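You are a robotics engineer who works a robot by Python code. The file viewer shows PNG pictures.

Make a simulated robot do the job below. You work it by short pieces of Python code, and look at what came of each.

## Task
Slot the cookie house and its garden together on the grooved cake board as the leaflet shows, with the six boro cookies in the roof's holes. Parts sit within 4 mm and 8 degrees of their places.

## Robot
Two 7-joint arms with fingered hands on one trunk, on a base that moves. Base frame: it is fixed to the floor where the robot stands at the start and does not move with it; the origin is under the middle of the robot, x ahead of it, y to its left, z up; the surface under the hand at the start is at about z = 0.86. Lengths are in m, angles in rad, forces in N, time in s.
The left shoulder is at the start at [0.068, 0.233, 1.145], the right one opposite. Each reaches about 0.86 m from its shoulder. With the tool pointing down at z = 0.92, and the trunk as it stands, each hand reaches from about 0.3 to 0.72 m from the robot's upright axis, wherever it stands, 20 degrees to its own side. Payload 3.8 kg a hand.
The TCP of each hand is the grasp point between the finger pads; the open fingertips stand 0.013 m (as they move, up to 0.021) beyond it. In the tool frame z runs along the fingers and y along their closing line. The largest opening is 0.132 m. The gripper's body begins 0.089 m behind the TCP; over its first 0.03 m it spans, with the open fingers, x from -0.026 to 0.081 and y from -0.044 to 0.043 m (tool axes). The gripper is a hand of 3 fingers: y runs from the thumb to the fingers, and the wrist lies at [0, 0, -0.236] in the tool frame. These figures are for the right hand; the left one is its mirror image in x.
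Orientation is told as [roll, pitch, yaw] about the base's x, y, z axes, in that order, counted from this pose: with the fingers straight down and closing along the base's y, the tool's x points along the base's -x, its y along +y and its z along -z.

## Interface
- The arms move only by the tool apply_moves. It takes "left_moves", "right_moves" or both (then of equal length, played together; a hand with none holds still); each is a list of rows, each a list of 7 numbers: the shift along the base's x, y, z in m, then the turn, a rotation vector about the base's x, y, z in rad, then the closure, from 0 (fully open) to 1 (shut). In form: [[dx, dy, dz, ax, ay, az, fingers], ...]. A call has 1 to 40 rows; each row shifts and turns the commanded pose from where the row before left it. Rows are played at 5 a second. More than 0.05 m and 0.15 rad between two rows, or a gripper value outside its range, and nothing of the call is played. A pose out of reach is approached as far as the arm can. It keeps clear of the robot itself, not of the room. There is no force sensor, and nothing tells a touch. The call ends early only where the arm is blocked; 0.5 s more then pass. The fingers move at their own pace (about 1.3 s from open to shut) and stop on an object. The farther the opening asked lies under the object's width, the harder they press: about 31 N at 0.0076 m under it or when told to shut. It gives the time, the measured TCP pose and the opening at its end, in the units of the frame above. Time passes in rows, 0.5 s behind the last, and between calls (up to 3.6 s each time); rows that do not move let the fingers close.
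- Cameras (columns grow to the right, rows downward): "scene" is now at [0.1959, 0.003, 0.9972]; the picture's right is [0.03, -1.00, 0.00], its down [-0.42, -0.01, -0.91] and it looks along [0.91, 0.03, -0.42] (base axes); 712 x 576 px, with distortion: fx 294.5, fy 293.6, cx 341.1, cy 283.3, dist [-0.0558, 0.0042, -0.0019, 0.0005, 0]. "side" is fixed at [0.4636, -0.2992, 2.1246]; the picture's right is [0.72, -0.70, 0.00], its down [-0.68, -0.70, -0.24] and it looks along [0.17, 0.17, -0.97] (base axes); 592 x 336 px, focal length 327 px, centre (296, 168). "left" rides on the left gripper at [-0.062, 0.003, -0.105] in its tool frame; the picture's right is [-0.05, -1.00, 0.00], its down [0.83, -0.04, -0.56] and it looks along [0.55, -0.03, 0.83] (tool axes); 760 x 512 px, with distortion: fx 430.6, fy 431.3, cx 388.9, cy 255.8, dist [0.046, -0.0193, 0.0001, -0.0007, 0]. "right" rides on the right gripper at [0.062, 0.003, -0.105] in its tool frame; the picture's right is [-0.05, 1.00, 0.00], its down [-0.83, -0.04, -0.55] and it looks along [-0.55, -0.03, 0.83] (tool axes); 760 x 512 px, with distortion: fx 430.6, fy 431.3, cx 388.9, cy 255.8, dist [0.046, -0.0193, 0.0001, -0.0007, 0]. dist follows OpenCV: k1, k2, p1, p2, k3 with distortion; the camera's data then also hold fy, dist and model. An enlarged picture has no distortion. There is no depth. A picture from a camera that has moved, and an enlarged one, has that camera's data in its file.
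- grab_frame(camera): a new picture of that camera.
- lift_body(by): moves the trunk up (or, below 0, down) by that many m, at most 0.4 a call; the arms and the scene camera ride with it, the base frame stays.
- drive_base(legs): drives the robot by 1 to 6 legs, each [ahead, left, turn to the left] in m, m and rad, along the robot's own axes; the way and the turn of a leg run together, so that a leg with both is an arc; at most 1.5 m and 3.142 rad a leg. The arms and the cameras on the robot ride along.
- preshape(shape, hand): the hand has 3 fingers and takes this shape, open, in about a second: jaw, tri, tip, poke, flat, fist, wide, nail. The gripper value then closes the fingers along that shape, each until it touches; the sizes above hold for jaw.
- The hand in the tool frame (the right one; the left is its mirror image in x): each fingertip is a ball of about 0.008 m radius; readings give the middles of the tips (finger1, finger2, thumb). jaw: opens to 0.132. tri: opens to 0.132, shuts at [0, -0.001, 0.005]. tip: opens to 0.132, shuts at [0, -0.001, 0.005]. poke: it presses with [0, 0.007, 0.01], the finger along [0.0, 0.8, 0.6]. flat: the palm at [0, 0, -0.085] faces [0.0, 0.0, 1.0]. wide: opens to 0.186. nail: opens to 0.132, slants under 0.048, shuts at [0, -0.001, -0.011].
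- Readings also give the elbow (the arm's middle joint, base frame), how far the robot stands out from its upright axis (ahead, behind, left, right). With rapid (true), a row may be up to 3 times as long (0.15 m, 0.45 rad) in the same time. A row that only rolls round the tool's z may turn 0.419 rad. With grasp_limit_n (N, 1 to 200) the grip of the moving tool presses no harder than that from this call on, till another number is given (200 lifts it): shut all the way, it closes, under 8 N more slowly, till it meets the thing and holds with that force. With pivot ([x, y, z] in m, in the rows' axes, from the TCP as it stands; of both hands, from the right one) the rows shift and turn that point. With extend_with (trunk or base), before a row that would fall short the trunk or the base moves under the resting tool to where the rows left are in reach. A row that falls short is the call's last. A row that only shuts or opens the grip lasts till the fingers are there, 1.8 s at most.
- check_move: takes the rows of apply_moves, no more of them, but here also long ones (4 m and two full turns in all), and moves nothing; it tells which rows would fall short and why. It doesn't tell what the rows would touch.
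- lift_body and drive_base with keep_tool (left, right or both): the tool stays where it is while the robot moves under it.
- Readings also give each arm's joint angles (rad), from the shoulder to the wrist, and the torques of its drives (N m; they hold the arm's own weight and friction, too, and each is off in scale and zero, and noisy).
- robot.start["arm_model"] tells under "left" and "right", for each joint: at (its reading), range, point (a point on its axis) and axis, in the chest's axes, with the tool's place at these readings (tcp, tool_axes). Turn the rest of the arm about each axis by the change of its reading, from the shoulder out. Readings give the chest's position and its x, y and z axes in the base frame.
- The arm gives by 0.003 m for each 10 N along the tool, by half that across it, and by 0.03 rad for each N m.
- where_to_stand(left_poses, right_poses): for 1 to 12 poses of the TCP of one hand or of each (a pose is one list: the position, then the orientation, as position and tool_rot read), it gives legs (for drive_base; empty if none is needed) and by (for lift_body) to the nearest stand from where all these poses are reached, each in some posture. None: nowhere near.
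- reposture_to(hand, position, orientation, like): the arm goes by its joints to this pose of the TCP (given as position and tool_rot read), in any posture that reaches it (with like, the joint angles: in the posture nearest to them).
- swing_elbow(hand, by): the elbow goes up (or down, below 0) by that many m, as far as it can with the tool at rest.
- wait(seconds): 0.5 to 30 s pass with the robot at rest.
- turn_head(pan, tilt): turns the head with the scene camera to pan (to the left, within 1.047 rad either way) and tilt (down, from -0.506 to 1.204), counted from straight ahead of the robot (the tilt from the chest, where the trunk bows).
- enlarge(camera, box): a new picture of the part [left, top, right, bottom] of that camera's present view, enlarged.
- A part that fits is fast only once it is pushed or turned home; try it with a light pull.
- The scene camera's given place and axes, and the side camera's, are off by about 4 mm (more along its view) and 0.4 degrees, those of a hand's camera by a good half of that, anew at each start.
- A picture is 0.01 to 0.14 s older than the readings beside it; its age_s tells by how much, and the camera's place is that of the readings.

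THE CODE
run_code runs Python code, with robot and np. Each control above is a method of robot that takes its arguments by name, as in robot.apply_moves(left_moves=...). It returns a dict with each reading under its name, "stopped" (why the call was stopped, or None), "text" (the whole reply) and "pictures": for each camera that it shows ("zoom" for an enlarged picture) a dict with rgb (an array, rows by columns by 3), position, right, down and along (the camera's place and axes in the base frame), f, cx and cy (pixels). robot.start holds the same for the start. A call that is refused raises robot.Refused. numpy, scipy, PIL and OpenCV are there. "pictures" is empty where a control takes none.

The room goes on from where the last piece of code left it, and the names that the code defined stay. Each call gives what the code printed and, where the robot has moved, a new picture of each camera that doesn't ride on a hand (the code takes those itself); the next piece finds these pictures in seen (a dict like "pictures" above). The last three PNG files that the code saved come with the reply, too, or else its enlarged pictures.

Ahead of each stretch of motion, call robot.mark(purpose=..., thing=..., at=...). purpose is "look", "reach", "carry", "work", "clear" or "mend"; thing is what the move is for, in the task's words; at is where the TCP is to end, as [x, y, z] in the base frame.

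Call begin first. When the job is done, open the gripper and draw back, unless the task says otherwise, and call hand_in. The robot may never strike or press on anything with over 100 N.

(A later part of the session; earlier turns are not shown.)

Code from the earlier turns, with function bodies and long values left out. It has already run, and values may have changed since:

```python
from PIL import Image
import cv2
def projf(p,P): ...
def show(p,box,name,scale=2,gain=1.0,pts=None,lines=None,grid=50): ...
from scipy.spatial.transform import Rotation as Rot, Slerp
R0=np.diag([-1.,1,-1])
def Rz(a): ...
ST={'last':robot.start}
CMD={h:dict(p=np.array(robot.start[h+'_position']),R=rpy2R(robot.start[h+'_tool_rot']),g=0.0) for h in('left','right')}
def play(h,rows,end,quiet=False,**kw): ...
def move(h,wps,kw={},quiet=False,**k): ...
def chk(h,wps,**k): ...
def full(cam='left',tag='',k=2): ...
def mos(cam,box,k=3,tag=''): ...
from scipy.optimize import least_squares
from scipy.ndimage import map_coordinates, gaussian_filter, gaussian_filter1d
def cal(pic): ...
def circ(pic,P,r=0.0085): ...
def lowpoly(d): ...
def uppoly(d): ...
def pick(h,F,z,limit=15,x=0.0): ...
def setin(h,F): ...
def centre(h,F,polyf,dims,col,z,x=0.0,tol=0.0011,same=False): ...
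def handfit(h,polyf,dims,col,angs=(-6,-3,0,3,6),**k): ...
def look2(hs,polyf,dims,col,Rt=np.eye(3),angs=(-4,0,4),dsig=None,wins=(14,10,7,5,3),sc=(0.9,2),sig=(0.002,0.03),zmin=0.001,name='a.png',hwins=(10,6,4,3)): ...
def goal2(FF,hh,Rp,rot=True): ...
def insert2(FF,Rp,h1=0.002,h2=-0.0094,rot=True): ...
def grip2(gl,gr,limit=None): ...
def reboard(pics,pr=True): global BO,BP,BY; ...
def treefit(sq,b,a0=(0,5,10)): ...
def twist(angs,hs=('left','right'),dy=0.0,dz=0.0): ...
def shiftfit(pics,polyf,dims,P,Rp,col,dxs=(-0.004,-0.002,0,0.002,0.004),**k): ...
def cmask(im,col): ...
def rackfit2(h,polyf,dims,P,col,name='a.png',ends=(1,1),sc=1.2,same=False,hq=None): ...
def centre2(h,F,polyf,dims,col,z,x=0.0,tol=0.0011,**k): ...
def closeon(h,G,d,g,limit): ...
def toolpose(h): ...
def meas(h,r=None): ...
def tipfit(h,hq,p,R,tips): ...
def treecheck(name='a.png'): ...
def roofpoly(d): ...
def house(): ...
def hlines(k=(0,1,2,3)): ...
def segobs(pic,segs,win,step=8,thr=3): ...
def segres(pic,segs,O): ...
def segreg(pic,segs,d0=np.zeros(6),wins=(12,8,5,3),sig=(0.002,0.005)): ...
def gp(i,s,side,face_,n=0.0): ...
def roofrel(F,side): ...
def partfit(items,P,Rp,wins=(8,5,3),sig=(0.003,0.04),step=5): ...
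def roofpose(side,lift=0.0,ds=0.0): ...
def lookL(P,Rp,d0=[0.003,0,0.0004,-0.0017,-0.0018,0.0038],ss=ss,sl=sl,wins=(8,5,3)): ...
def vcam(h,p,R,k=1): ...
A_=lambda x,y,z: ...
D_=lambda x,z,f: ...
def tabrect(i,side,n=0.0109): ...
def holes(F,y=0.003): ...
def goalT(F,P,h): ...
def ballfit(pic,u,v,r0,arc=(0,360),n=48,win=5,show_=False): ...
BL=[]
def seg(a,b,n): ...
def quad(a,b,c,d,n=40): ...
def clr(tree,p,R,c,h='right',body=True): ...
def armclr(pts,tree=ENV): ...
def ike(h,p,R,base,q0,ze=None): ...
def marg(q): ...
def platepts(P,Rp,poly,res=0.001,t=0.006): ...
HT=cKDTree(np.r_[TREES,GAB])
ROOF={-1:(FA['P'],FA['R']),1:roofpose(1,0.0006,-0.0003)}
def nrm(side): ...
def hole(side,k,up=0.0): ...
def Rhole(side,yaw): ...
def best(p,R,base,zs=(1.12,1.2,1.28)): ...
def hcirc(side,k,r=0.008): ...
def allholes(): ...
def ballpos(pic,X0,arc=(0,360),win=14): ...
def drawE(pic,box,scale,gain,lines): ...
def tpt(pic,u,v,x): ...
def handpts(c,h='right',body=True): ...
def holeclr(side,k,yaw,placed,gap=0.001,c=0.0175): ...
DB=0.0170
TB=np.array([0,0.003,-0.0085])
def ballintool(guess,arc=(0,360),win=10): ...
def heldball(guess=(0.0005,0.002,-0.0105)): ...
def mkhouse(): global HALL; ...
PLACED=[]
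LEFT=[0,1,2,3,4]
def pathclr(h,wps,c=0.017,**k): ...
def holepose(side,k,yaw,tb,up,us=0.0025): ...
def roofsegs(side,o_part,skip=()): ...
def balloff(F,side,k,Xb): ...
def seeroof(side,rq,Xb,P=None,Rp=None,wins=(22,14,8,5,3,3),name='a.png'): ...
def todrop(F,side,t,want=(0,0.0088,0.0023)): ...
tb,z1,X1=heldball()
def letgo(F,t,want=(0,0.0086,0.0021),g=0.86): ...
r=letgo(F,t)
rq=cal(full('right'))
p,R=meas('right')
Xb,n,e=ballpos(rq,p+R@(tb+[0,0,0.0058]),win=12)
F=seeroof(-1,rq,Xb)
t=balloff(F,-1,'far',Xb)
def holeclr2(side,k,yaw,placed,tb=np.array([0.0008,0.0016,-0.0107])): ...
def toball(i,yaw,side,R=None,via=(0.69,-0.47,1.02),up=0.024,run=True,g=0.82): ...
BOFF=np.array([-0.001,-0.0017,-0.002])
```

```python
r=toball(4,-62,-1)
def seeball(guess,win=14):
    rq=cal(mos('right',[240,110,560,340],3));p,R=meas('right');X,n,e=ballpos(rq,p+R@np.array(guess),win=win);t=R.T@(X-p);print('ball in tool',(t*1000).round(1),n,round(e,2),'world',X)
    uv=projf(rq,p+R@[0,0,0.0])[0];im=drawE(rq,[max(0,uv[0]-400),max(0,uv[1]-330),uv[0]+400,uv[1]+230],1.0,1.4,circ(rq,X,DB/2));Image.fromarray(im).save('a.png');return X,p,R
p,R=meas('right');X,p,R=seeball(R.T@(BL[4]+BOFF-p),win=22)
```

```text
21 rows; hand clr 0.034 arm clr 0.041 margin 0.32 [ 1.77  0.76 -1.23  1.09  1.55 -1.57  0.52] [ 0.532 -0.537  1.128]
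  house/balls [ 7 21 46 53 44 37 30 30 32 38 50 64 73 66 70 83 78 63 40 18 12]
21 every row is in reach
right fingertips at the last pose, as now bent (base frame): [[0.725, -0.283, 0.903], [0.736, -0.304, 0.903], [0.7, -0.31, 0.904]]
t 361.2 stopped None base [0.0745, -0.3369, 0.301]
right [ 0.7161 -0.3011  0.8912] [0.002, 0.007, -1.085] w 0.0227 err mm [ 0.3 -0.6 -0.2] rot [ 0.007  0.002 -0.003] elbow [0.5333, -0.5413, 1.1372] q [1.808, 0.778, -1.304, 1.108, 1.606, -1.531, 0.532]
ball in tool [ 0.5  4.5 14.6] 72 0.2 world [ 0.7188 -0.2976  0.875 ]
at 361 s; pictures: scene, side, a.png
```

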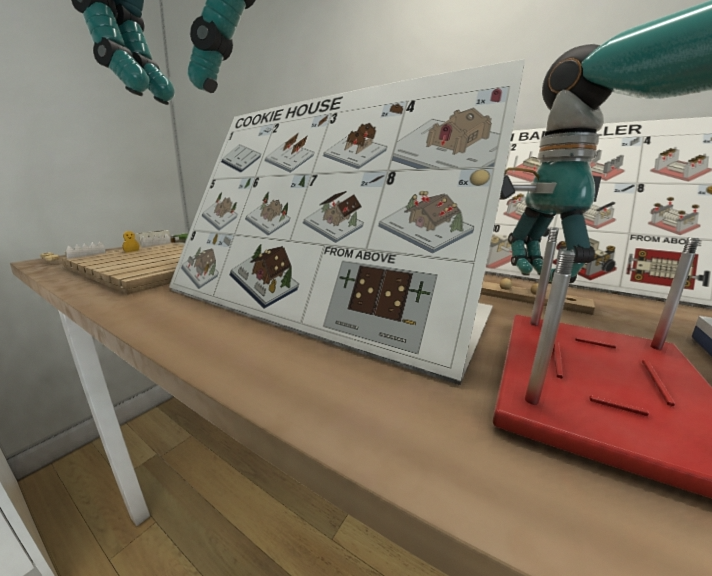

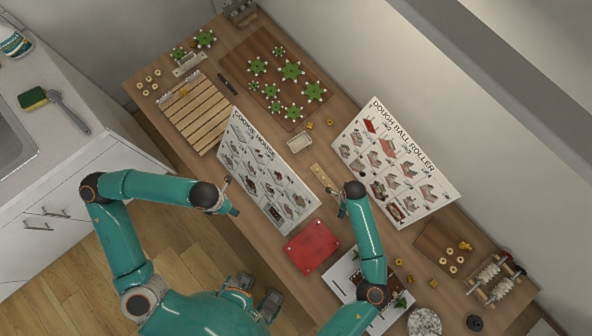

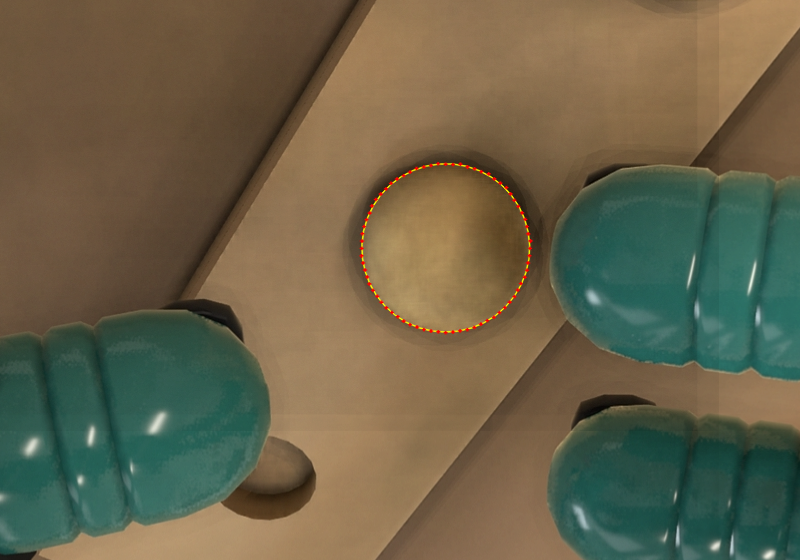

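```python
def pickball(X,p,R):
    d=X-(p+R@TB);dz=R[:,2]*(d@R[:,2])
    r=move('right',[(CMD['right']['p']+d-dz*0.6,None),(CMD['right']['p']+d,None)],v=0.01,blend=0.003)
    X,p,R=seeball(TB,win=10);d=X-(p+R@TB);t=R.T@d
    if np.abs(t).max()>0.0025: print('off',t*1000);return False
    e_=dict(CMD['right']);rows=[]
    if abs(t[0])>0.0009 or abs(t[1])>0.0011 or t[2]>0.0005: rows=[[*map(float,d),0,0,0,e_['g']]];e_['p']=e_['p']+d
    e_['g']=1.0;r=play('right',rows+[[0,0,0,0,0,0,1.0]],e_,grasp_limit_n=5);print(len(rows),r['right_fingertips'])
    global tb
    tb,z1,X1=heldball();Image.fromarray(drawE(z1,[0,0,760,512],1,1.5,circ(z1,X1,DB/2))).save('b.png');return True
ok=pickball(X,p,R)
```

```text
t 362.6 stopped None base [0.0745, -0.3369, 0.301]
right [ 0.7173 -0.3002  0.8681] [0.005, 0.007, -1.083] w 0.0227 err mm [ 0.4 -1.  -0.3] rot [ 0.009 -0.001 -0.001] elbow [0.5368, -0.5367, 1.1255] q [1.775, 0.759, -1.309, 1.093, 1.585, -1.497, 0.525]
ball in tool [ 0.5  2.9 -7.3] 72 0.16 world [ 0.7174 -0.2975  0.8755]
t 363.8 stopped None base [0.0745, -0.3369, 0.301]
right [ 0.7172 -0.2997  0.8678] [0.004, 0.008, -1.084] w 0.0081 err mm [ 0.6 -0.8  0.6] rot [ 0.009  0.    -0.002] elbow [0.5368, -0.5367, 1.1255] q [1.775, 0.757, -1.309, 1.093, 1.583, -1.497, 0.527]
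1 [[0.0116, 0.0082, -0.011], [-0.0121, 0.012, -0.0111], [0.0, -0.0161, -0.0121]]
held ball [-0.77  1.04 -9.05] 0.42 [383.2 292.7]
at 364 s; pictures: scene, side, a.png, b.png
```

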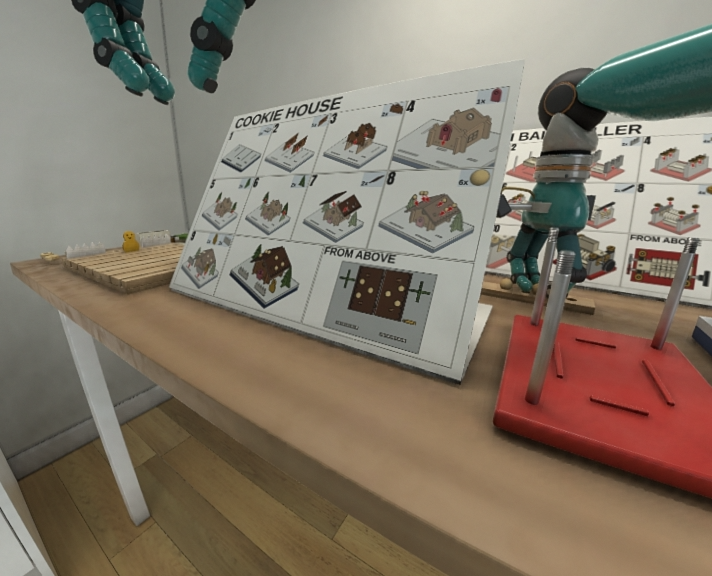

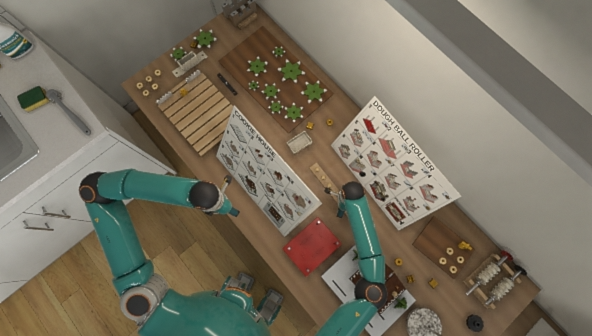

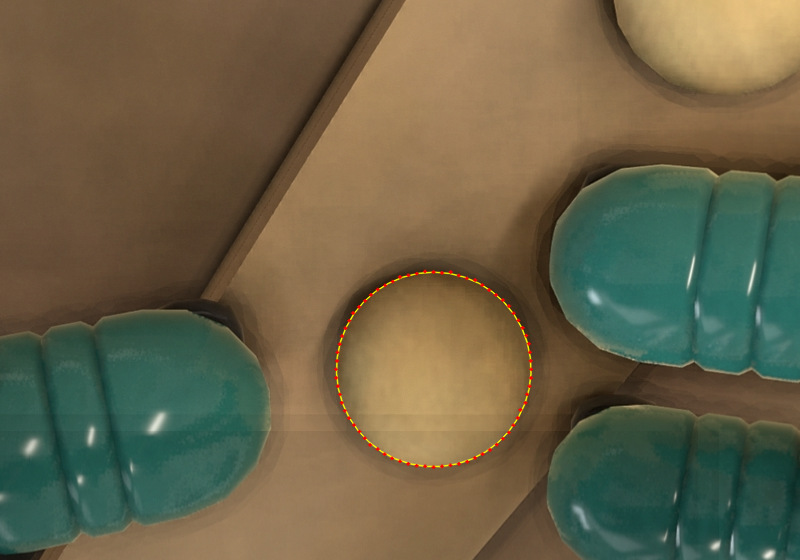

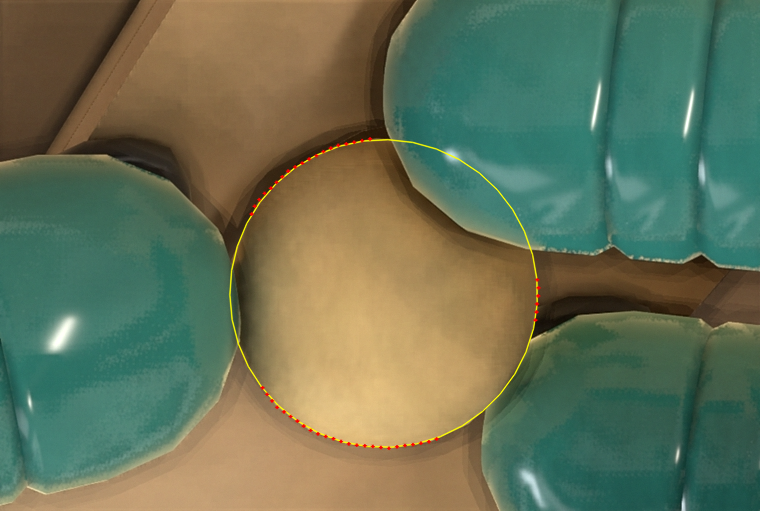

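```python
robot.mark(purpose='carry',thing='boro cookie',at=hole(-1,'near',0.0).tolist());LEFT.remove(4)
r=move('right',[(CMD['right']['p']+[0,0,0.010],None)],v=0.008,n=2);print(r['right_fingertips'])
tb,z1,X1=heldball(tb)
r=robot.wait(seconds=1.5);ST['last']=r
tb,z1,X1=heldball(tb);Image.fromarray(drawE(z1,[0,0,760,512],1,1.5,circ(z1,X1,DB/2))).save('b.png')
```

```text
t 364.6 stopped None base [0.0745, -0.3369, 0.301]
right [ 0.7171 -0.2993  0.8785] [0.004, 0.008, -1.081] w 0.007 err mm [ 0.5 -0.4  1.3] rot [0.009 0.    0.001] elbow [0.5344, -0.5399, 1.1283] q [1.785, 0.764, -1.3, 1.098, 1.588, -1.513, 0.529]
[[0.0116, 0.0082, -0.011], [-0.0123, 0.0129, -0.0104], [0.0003, -0.0145, -0.012]]
held ball [-0.71  1.61 -9.22] 0.36 [393.6 293.1]
held ball [-0.72  1.79 -9.58] 0.45 [396.9 296.8]
at 366 s; pictures: scene, side, b.png
```

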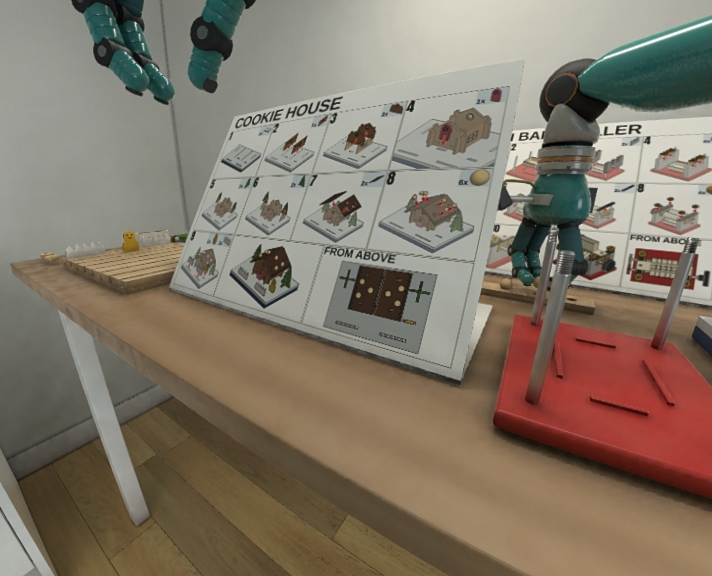

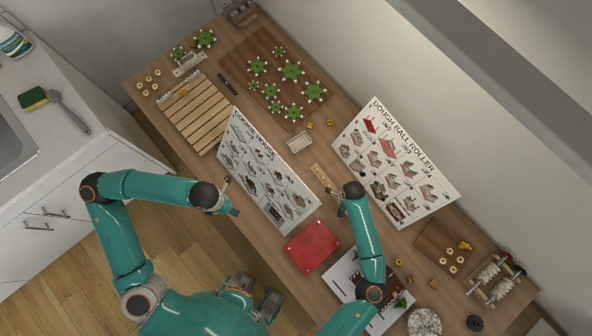

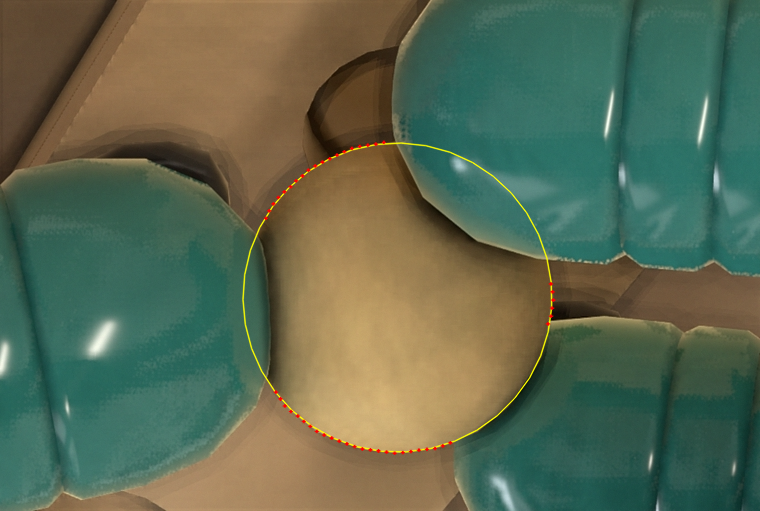

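```python
def tohole(side,k,yaw,via=(0.69,-0.47,1.02),run=True,us=0.001,pre=(0.01,0.02,0.03),hov=0.013,first=None):
    ph,Rh=holepose(side,k,yaw,tb,0.0085+hov,us);Nn=nrm(side);p0=CMD['right']['p'];Rc=CMD['right']['R']
    Rm=Slerp([0,1],Rot.from_matrix([Rc,Rh]))(0.4).as_matrix()
    w=[(p0-Rc[:,2]*0.06,None)]+([(first,None)] if first is not None else [])+[(via,Rm),(ph+Nn*0.035+pre,Rh),(ph+Nn*0.02,None),(ph,None)];kk=dict(v=0.03,w=0.11,blend=0.02)
    pathclr('right',w,**kk);r=chk('right',w,**kk)
    if run and r['text'].startswith('every'):
        robot.mark(purpose='carry',thing='boro cookie',at=holepose(side,k,yaw,tb,0.0085)[0].tolist());return move('right',w,**kk)
def seehole(side,k):
    global tb,F,t
    tb,z1,X1=heldball(tb);rq=cal(full('right'));F=seeroof(side,rq,X1);t=balloff(F,side,k,X1)
r=tohole(-1,'near',-36);seehole(-1,'near')
```

```text
20 rows; hand clr 0.049 arm clr 0.063 margin 0.30 [ 1.33  2.15 -1.35  1.87  2.56 -1.05 -0.86] [ 0.28  -0.833  1.254]
  house/balls [ 10  26  52  76 101  83  71  65  69  70  54  39  34  32  40  52  51  33  17  12]
20 every row is in reach
right fingertips at the last pose, as now bent (base frame): [[0.557, -0.636, 0.973], [0.578, -0.647, 0.966], [0.552, -0.657, 0.959]]
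t 370.4 stopped None base [0.0745, -0.3369, 0.301]
right [ 0.5629 -0.6423  0.9538] [0.494, 0.338, -0.595] w 0.0072 err mm [ 1.7 -1.3 -1.7] rot [0.004 0.005 0.001] elbow [0.2783, -0.834, 1.2467] q [1.403, 2.159, -1.396, 1.876, 2.548, -1.063, -0.843]
held ball [-0.8   1.82 -9.35] 0.57 [397.4 295.6]
roof fit [ -1.2  -0.3  -1.6 -15.2   4.3   0.1] sd [0.  0.1 0.  2.8 0.8 0.4] 187 inl 167 0.14
ball from hole (X, above, up-slope) mm [ 0.58 20.95  0.18]
at 370 s; pictures: scene, side, a.png
```

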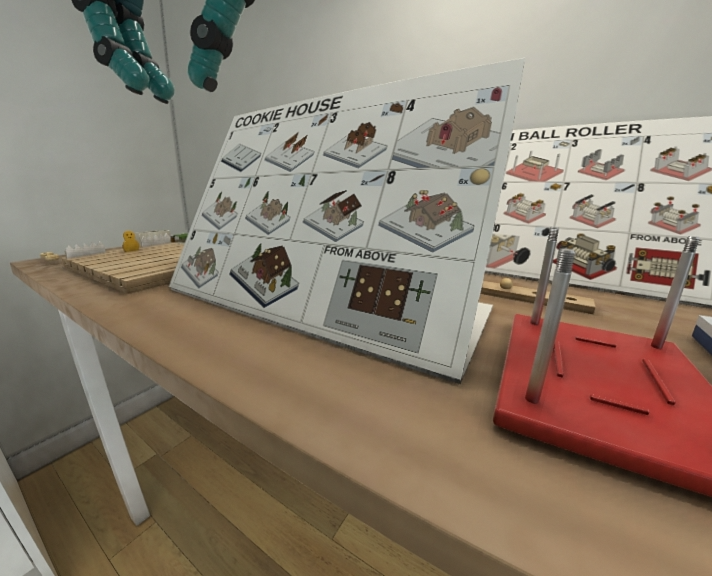

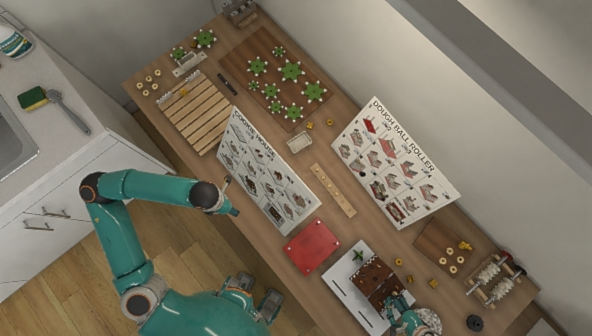

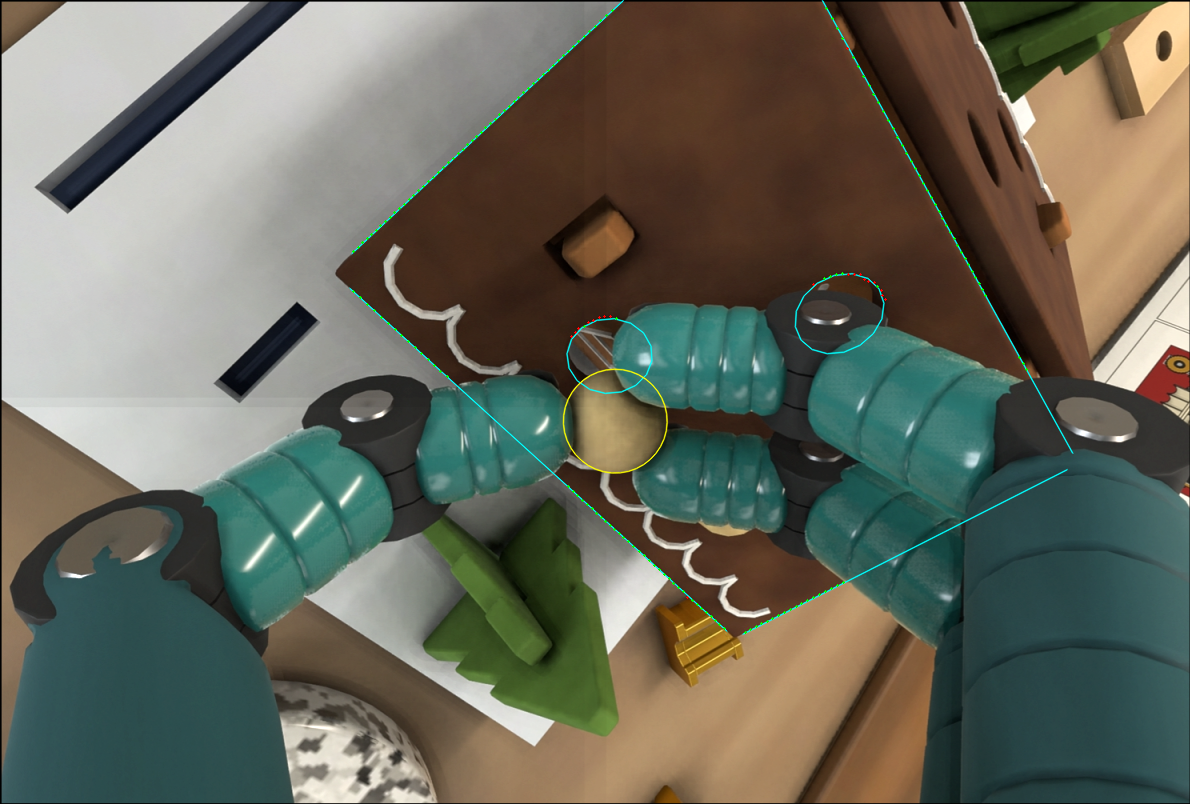

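```python
def dropball(side,k):
    global F,t
    want=(0,-tb[2]-0.0025+0.0008,0.0021)
    todrop(F,side,t,want);seehole(side,k);e=t-want
    if abs(e[0])>0.002 or abs(e[1])>0.002 or abs(e[2])>0.0025: print('not letting go',e*1000);return False
    ok=abs(e[0])<0.0012 and e[1]<0.0009 and -0.0012<e[2]<0.0015
    r=letgo(F,np.array(want) if ok else t,want)
    rq=cal(full('right'));p,R=meas('right');Xb,n,e=ballpos(rq,p+R@(tb*[0,1,0]+[0,0,-0.0025-0.0030]),win=14);print(n,e)
    PLACED.append((side,k));F=seeroof(side,rq,Xb);t=balloff(F,side,k,Xb);return True
dropball(-1,'near')
```

```text
t 371.8 stopped None base [0.0745, -0.3369, 0.301]
right [ 0.5616 -0.6334  0.9453] [0.494, 0.338, -0.597] w 0.0072 err mm [ 0.6 -1.2 -0. ] rot [ 0.004  0.005 -0.001] elbow [0.286, -0.8346, 1.2483] q [1.395, 2.143, -1.401, 1.901, 2.538, -1.023, -0.827]
held ball [-0.75  1.85 -9.41] 0.72 [398.  295.3]
roof fit [ -0.2   0.8  -0.9 -14.7   4.   -0.3] sd [0.  0.1 0.1 3.2 0.7 0.6] 160 inl 157 0.1
ball from hole (X, above, up-slope) mm [-0.19  8.36  2.73]
t 373.0 stopped None base [0.0745, -0.3369, 0.301]
right [ 0.5617 -0.6335  0.9454] [0.494, 0.338, -0.597] w 0.0172 err mm [ 0.7 -1.3  0.1] rot [ 0.004  0.005 -0.001] elbow [0.286, -0.8346, 1.2483] q [1.395, 2.143, -1.401, 1.901, 2.538, -1.023, -0.827]
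70 0.2138234793375056
roof fit [ -0.3   0.8  -0.5 -14.4   3.8  -0.2] sd [0.  0.1 0.1 2.8 0.6 0.6] 163 inl 161 0.1
ball from hole (X, above, up-slope) mm [ 0.22  3.18 -0.4 ]
at 373 s; pictures: scene, side, a.png
```

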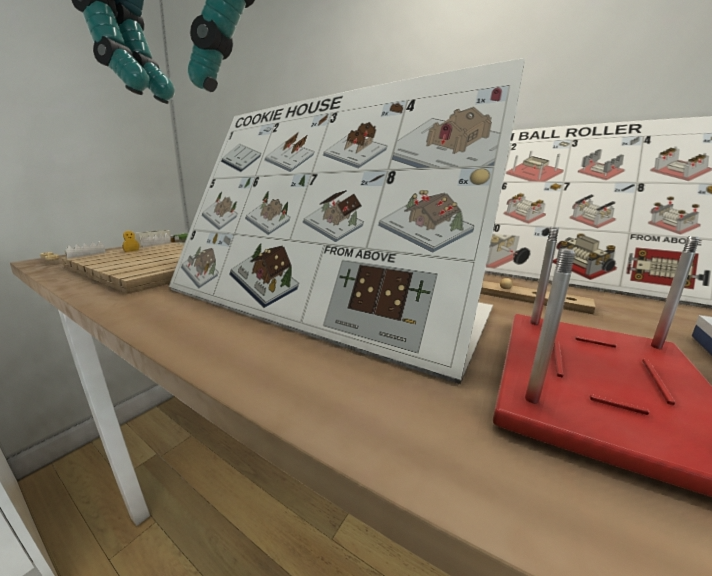

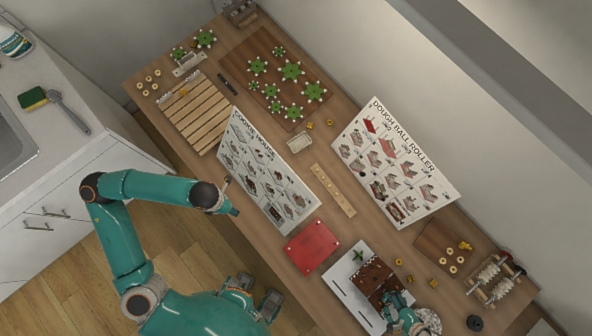

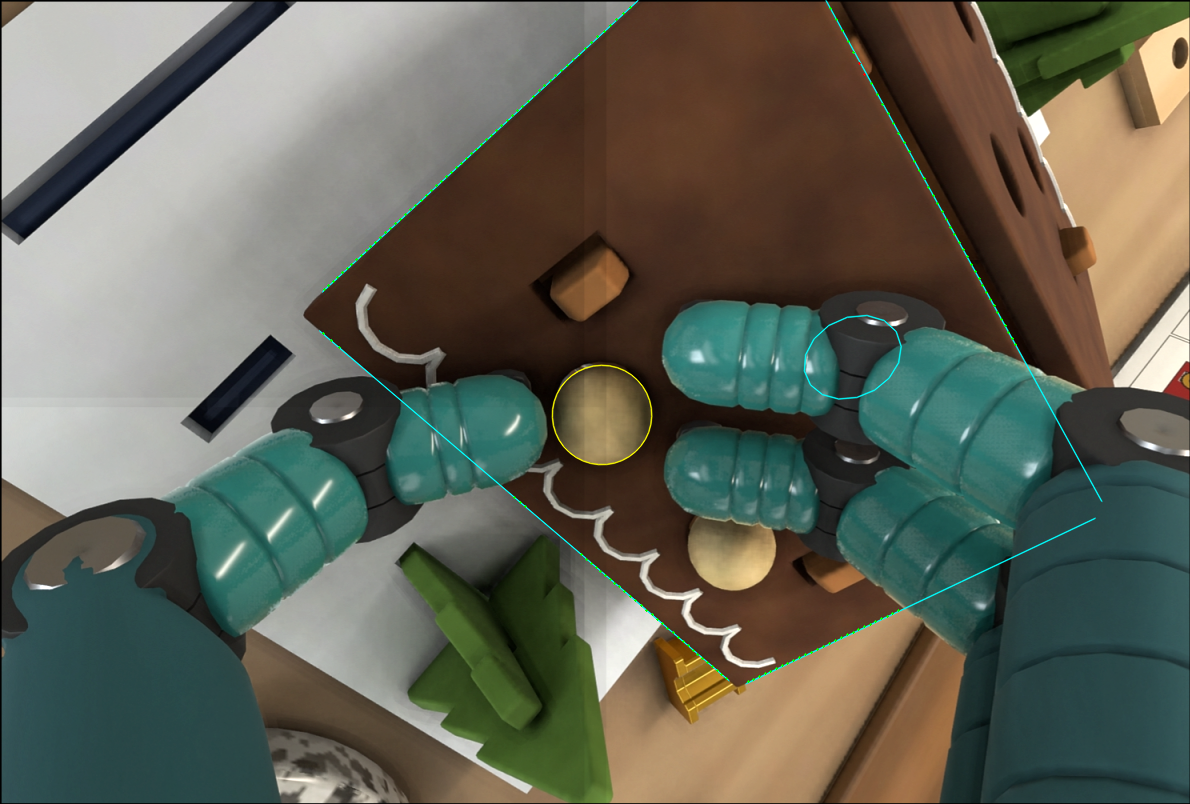

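```python
BOFF=np.array([-0.0005,-0.001,-0.002])
r=toball(3,-64,-1,via=(0.68,-0.46,1.025))
p,R=meas('right');X,p,R=seeball(R.T@(BL[3]+BOFF-p),win=22)
```

```text
20 rows; hand clr 0.048 arm clr 0.051 margin 0.31 [ 1.83  0.62 -1.29  0.9   1.57 -1.55  0.51] [ 0.528 -0.488  1.133]
  house/balls [  8  21  42  49  41  32  35  43  61  71  67  68  82 100  97  76  62  40  19  12]
20 every row is in reach
right fingertips at the last pose, as now bent (base frame): [[0.731, -0.243, 0.903], [0.742, -0.264, 0.903], [0.704, -0.269, 0.904]]
t 377.4 stopped None base [0.0745, -0.3369, 0.301]
right [ 0.7209 -0.2613  0.8915] [0.003, 0.005, -1.118] w 0.0222 err mm [-0.1 -1.5  0.1] rot [ 0.006 -0.001 -0.001] elbow [0.5329, -0.4936, 1.1321] q [1.833, 0.63, -1.286, 0.918, 1.578, -1.548, 0.527]
ball in tool [ 0.5  3.1 16.4] 72 0.17 world [ 0.7238 -0.2587  0.8753]
at 377 s; pictures: scene, side, a.png
```

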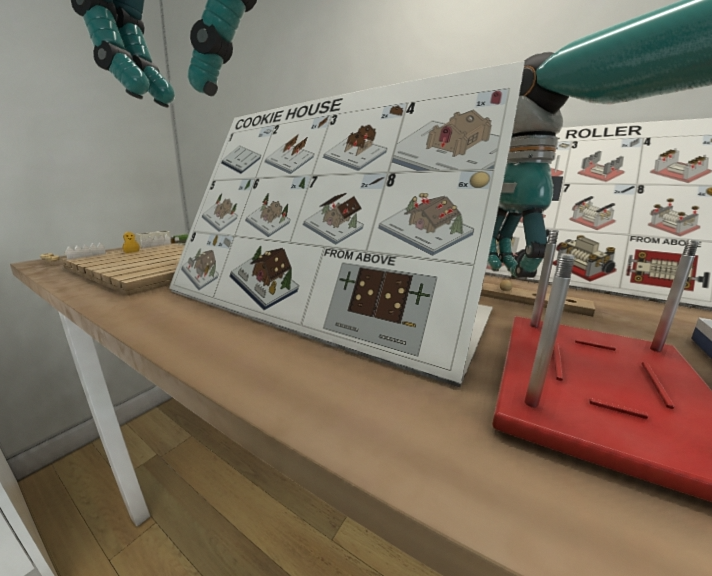

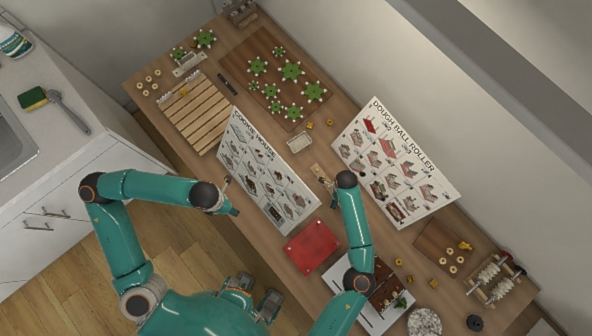

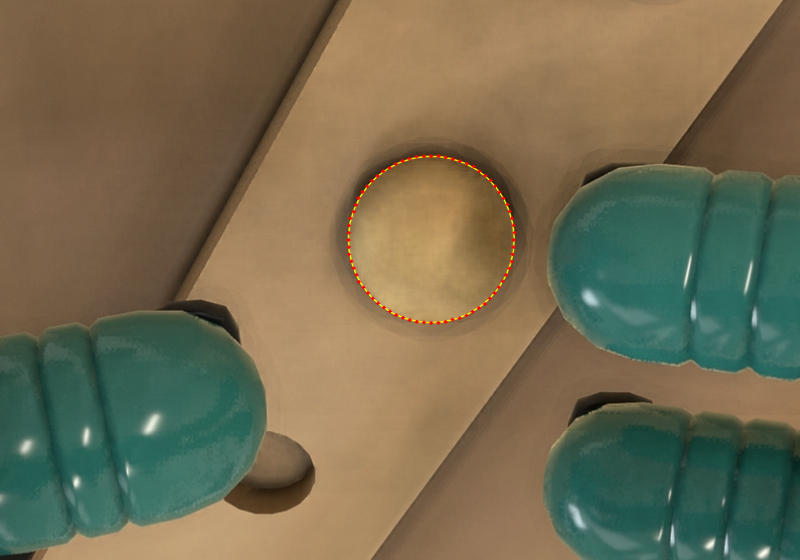

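```python
TB=np.array([0.0005,0.003,-0.0087])
def liftball(i):
    global tb
    robot.mark(purpose='carry',thing='boro cookie',at=hole(*NEXT,0.0).tolist());LEFT.remove(i)
    r=move('right',[(CMD['right']['p']+[0,0,0.010],None)],v=0.008,n=2);print(r['right_fingertips'])
    tb,z1,X1=heldball(tb);Image.fromarray(drawE(z1,[0,0,760,512],1,1.5,circ(z1,X1,DB/2))).save('b.png')
NEXT=(-1,'top')
if pickball(X-R[:,2]*-0.0005,p,R): liftball(3)
```

```text
t 378.9 stopped None base [0.0745, -0.3369, 0.301]
right [ 0.7218 -0.2599  0.8674] [0.005, 0.005, -1.118] w 0.0227 err mm [ 0.7 -0.2  1.6] rot [ 0.007 -0.002 -0.001] elbow [0.531, -0.4913, 1.1204] q [1.796, 0.611, -1.29, 0.904, 1.555, -1.511, 0.522]
ball in tool [ 0.1  2.3 -8.8] 72 0.17 world [ 0.7231 -0.2598  0.8754]
t 379.8 stopped None base [0.0745, -0.3369, 0.301]
right [ 0.722  -0.2601  0.8677] [0.005, 0.005, -1.118] w 0.008 err mm [ 0.9 -0.4  1.9] rot [ 0.007 -0.002 -0.001] elbow [0.527, -0.4905, 1.119] q [1.796, 0.611, -1.29, 0.904, 1.555, -1.511, 0.522]
0 [[0.0115, 0.0105, -0.0104], [-0.0117, 0.0116, -0.0099], [0.0002, -0.0143, -0.0115]]
held ball [ 0.54  2.04 -9.4 ] 0.42 [400.2 275.9]
t 380.6 stopped None base [0.0745, -0.3369, 0.301]
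right [ 0.7219 -0.2612  0.8763] [0.005, 0.005, -1.118] w 0.0073 err mm [ 0.8 -1.5  0.5] rot [ 0.007 -0.002 -0.001] elbow [0.5309, -0.4926, 1.1224] q [1.806, 0.618, -1.283, 0.911, 1.559, -1.527, 0.525]
[[0.0125, 0.0113, -0.0107], [-0.0124, 0.0109, -0.0109], [-0.0006, -0.0141, -0.0125]]
held ball [ 0.62  1.92 -9.51] 0.38 [398.  276.1]
at 381 s; pictures: scene, side, a.png, b.png
```

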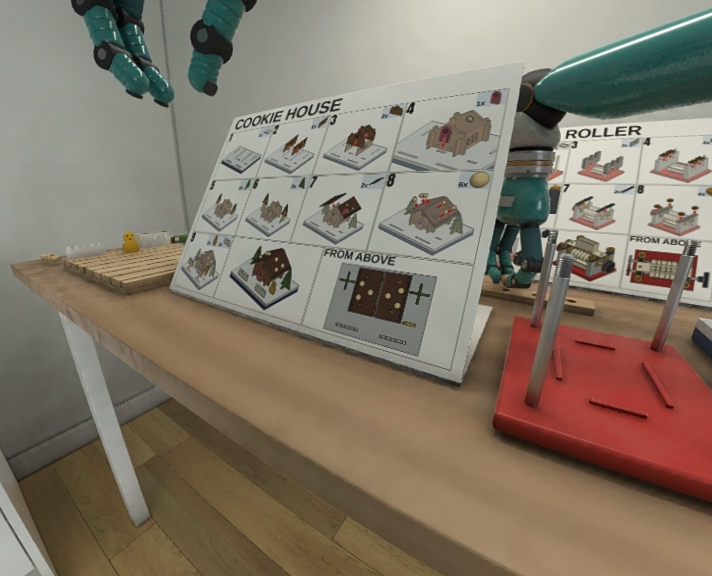

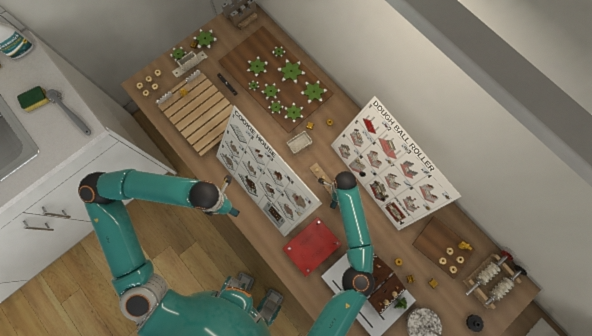

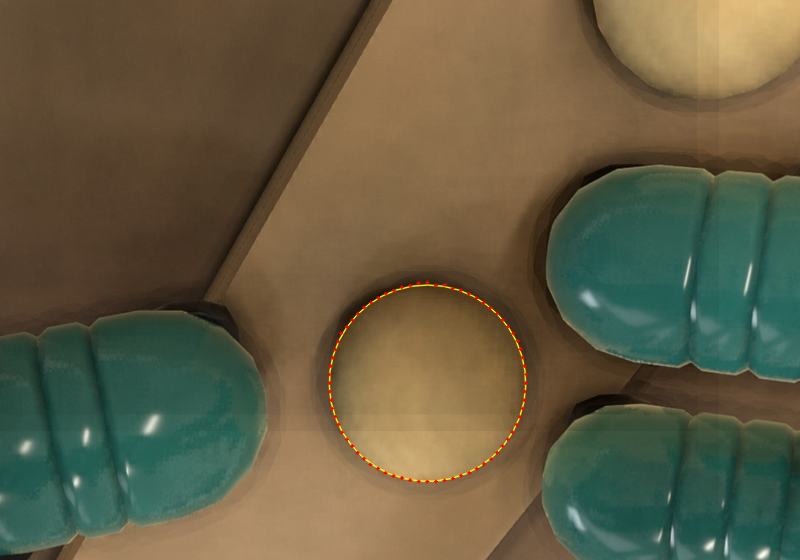

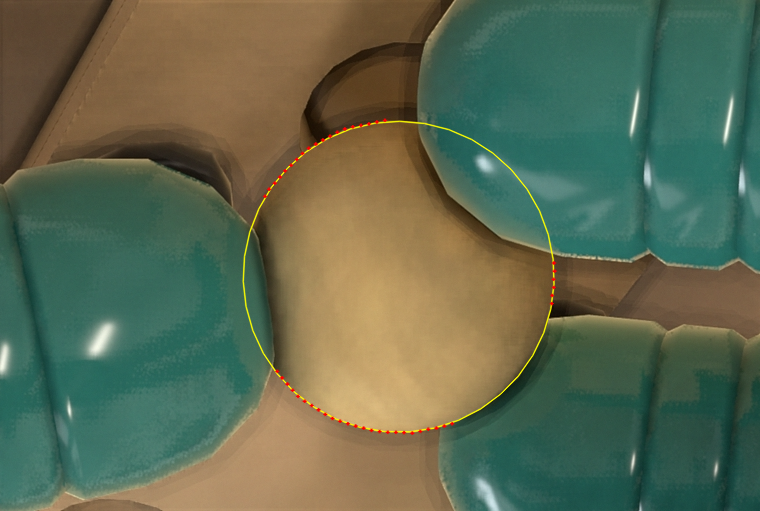

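```python
r=tohole(-1,'top',-82,via=(0.68,-0.45,1.025),pre=(0.01,0.02,0.015),us=0.002);seehole(-1,'top')
```

```text
19 rows; hand clr 0.055 arm clr 0.051 margin 0.34 [ 1.28  2.08 -1.17  1.85  2.52 -1.08  0.09] [ 0.3   -0.83   1.248]
  house/balls [ 11  26  52  77 103 117  99  83  73  73  72  71  57  42  39  44  38  21  14]
19 every row is in reach
right fingertips at the last pose, as now bent (base frame): [[0.593, -0.606, 0.995], [0.595, -0.626, 0.981], [0.569, -0.618, 0.987]]
t 384.7 stopped None base [0.0745, -0.3369, 0.301]
right [ 0.5836 -0.6102  0.9785] [0.097, 0.584, -1.455] w 0.0072 err mm [ 0.9 -0.6  1.3] rot [ 0.004 -0.003 -0.002] elbow [0.297, -0.8272, 1.2461] q [1.318, 2.107, -1.194, 1.866, 2.527, -1.077, 0.089]
held ball [ 0.62  1.99 -9.52] 0.43 [399.3 276. ]
roof fit [-1.9  3.2  1.9 -6.6  4.6 -0.8] sd [0.1 0.  0.1 1.2 2.5 0.9] 109 inl 75 0.23
ball from hole (X, above, up-slope) mm [-1.05 22.37 -1.95]
at 385 s; pictures: scene, side, a.png
```

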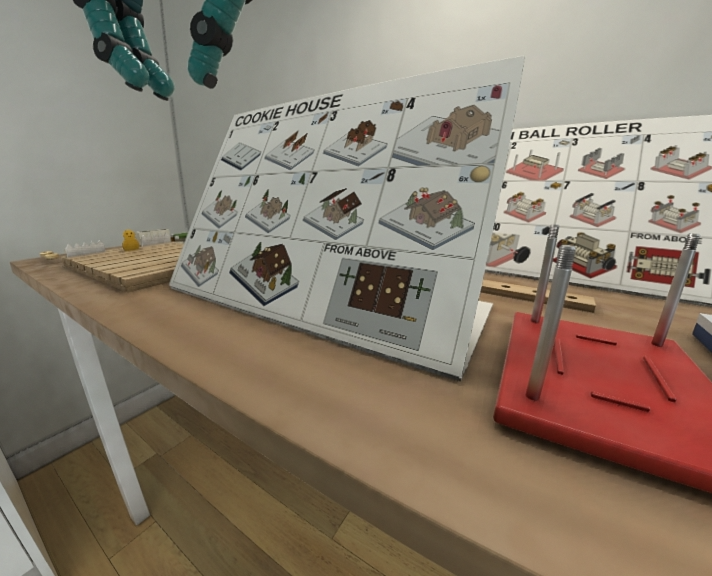

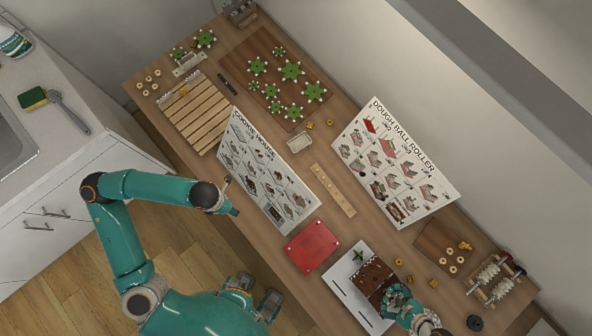

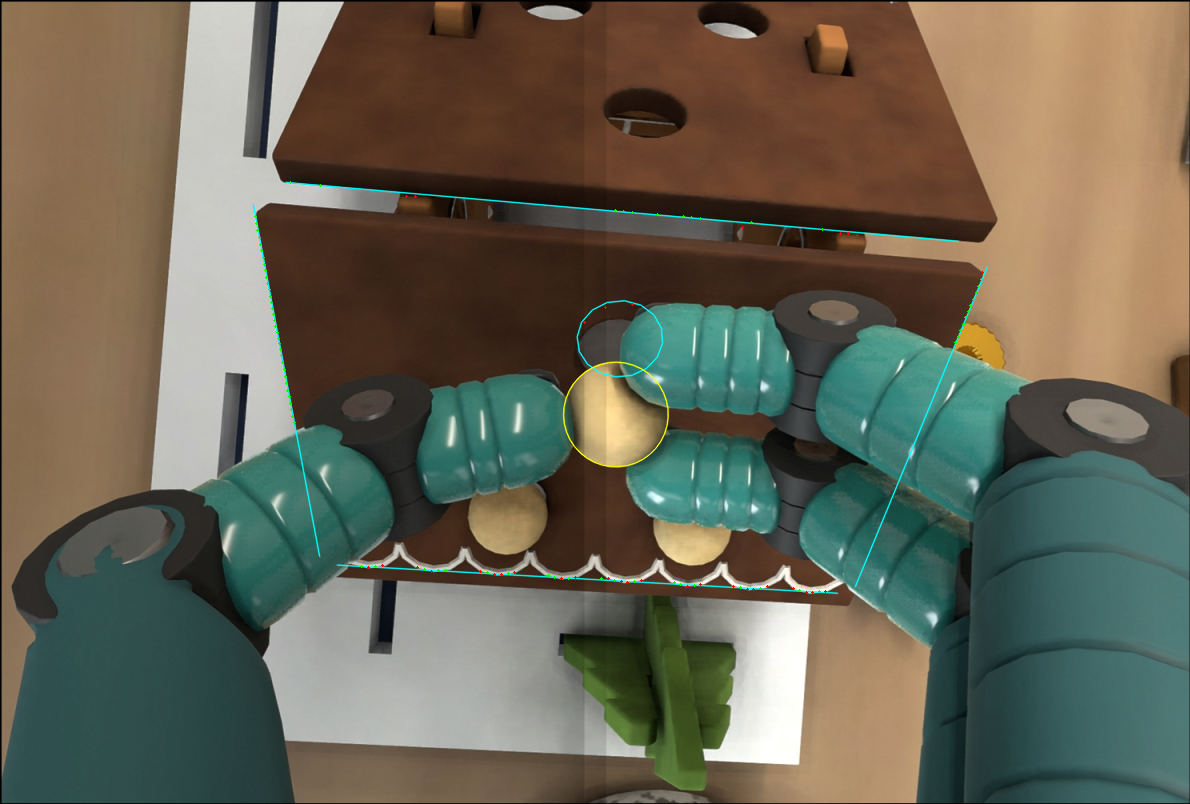

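```python
def seeroof(side,rq,Xb,name='a.png'):
    P,Rp=ROOF[side];S=roofsegs(side,Rp.T@(rq['position']-P));cb=projf(rq,Xb)[0];rb=DB/2*rq['f']/np.linalg.norm(Xb-rq['position']);C=P+Rp@[0,0,0.044];S0=P+np.array(S)@Rp.T-C
    W=lambda x:C+x[:3]+S0@Rot.from_rotvec(x[3:]).as_matrix().T
    im=gaussian_filter(rq['rgb'].astype(np.float32),(0.7,0.7,0));teal=(im[...,1]>im[...,0]*1.05)&(im[...,2]>im[...,0]*1.0)&(im[...,1]>im[...,2]*0.85)&(im[...,1]>im[...,0]+6)
    grey=(im.max(2)-im.min(2)<10)&(im.max(2)<62);occ=cv2.morphologyEx((teal|grey).astype(np.uint8),cv2.MORPH_CLOSE,np.ones((25,25)));occ=cv2.morphologyEx(occ,cv2.MORPH_OPEN,np.ones((21,21)));cv2.circle(occ,(int(cb[0]),int(cb[1])),int(rb),1,-1);occ=cv2.dilate(occ,np.ones((11,11)))
    best_=None
    for d0 in[(0,0,0)]+[(a,0,b) for a in(-0.002,0.002) for b in(-0.002,0.002)]+[(0,0,-0.004),(0,0,0.004),(0.004,0,0),(-0.004,0,0)]:
        x=np.r_[Rp@d0+[-0.0005,0,-0.001],0,0,0]
        for w in(10,7,5,3,3):
            S_=np.repeat((0.003,0.001 if w>6 else 0.007),3)
            O=segobs(rq,W(x),w,8,thr=1.2);O=O[occ[O[:,2].round().astype(int),O[:,1].round().astype(int)]==0]
            s=least_squares(lambda y:np.r_[segres(rq,W(y*S_),O)/max(0.8,w/5),y],x/S_,loss='cauchy');x=s.x*S_
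        res=segres(rq,W(x),O);sc_=np.exp(-res**2/0.5).sum()
        if best_ is None or sc_>best_[0]: best_=(sc_,x,O,res,s)
    sc_,x,O,res,s=best_;Q=Rot.from_rotvec(x[3:]).as_matrix();F=dict(P=C+x[:3]+Q@(P-C),R=Q@Rp)
    print('roof fit',(x*1000).round(1),'sd',(np.sqrt(np.diag(np.linalg.inv(s.jac.T@s.jac)))*S_*1000).round(1),len(O),'inl',int((abs(res)<1).sum()),np.median(abs(res)).round(2))
    F['good']=(abs(res)<1).sum()>max(90,0.75*len(O))
    im_=show(rq,[0,0,1488,1005],None,0.8,1.4,lines=[(w_,(0,255,255)) for w_ in W(x)]+circ(rq,Xb),grid=0)
    for o,r_ in zip(O,res): cv2.circle(im_,(int(o[1]*0.8),int(o[2]*0.8)),1,(0,255,0) if abs(r_)<1 else (255,0,0),-1)
    Image.fromarray(im_).save(name);return F
import time;t_=time.time();seehole(-1,'top');print(time.time()-t_,F['good'])
```

```text
held ball [ 0.62  1.99 -9.52] 0.45 [399.3 276. ]
roof fit [ -2.1  -0.   -0.1 -12.1   1.1  -1.1] sd [0.  0.  0.  0.6 1.3 0.4] 144 inl 140 0.06
ball from hole (X, above, up-slope) mm [-0.89 22.33  1.72]
25.065342903137207 True
at 385 s; pictures: a.png
```

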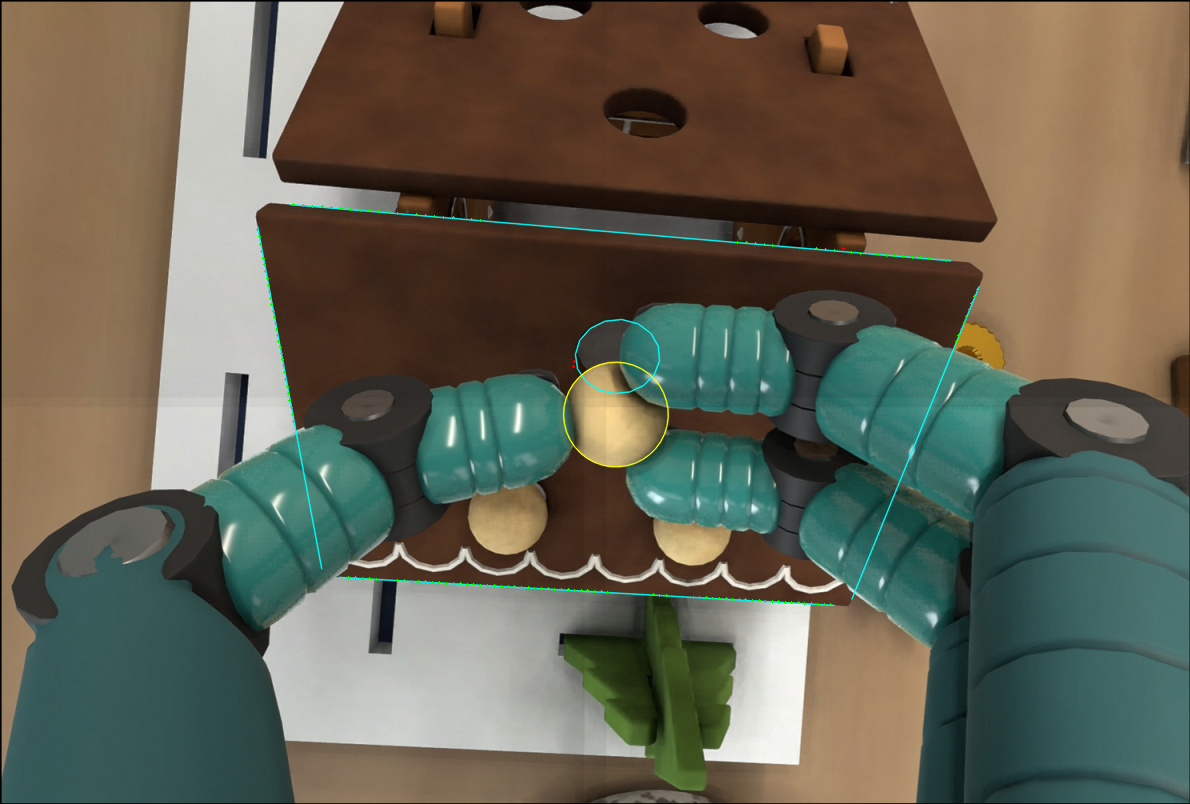

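```python
def dropball(side,k):
    global F,t
    want=(0,-tb[2]-0.0025+0.0007,0.0021)
    todrop(F,side,t,want);seehole(side,k);e=t-want
    if not F['good'] or abs(e[0])>0.002 or abs(e[1])>0.002 or abs(e[2])>0.0025: print('not letting go',e*1000);return False
    ok=abs(e[0])<0.0012 and e[1]<0.0009 and -0.0012<e[2]<0.0015
    r=letgo(F,np.array(want) if ok else t,want)
    rq=cal(full('right'));p,R=meas('right');Xb,n,e=ballpos(rq,p+R@(tb*[0,1,0]+[0,0,-0.0025-0.0030]),win=14);print(n,e)
    PLACED.append((side,k));F=seeroof(side,rq,Xb);t=balloff(F,side,k,Xb);return True
dropball(-1,'top')
```

```text
t 386.0 stopped None base [0.0745, -0.3369, 0.301]
right [ 0.5856 -0.6035  0.9647] [0.097, 0.584, -1.455] w 0.0072 err mm [ 1.6 -2.1 -0.4] rot [ 0.004 -0.003 -0.002] elbow [0.3016, -0.8316, 1.2413] q [1.306, 2.08, -1.197, 1.88, 2.508, -1.04, 0.105]
held ball [  4.12   1.78 -13.64] 1.93 [393.3 265.5]
roof fit [-0.2 -2.3 -5.3 -8.6  1.6 -2.2] sd [0.1 0.  0.2 2.2 1.5 0.4] 155 inl 141 0.1
ball from hole (X, above, up-slope) mm [ 1.89 15.31  9.89]
not letting go [1.8903 7.5891 7.7934]
at 386 s; pictures: scene, side, a.png
```

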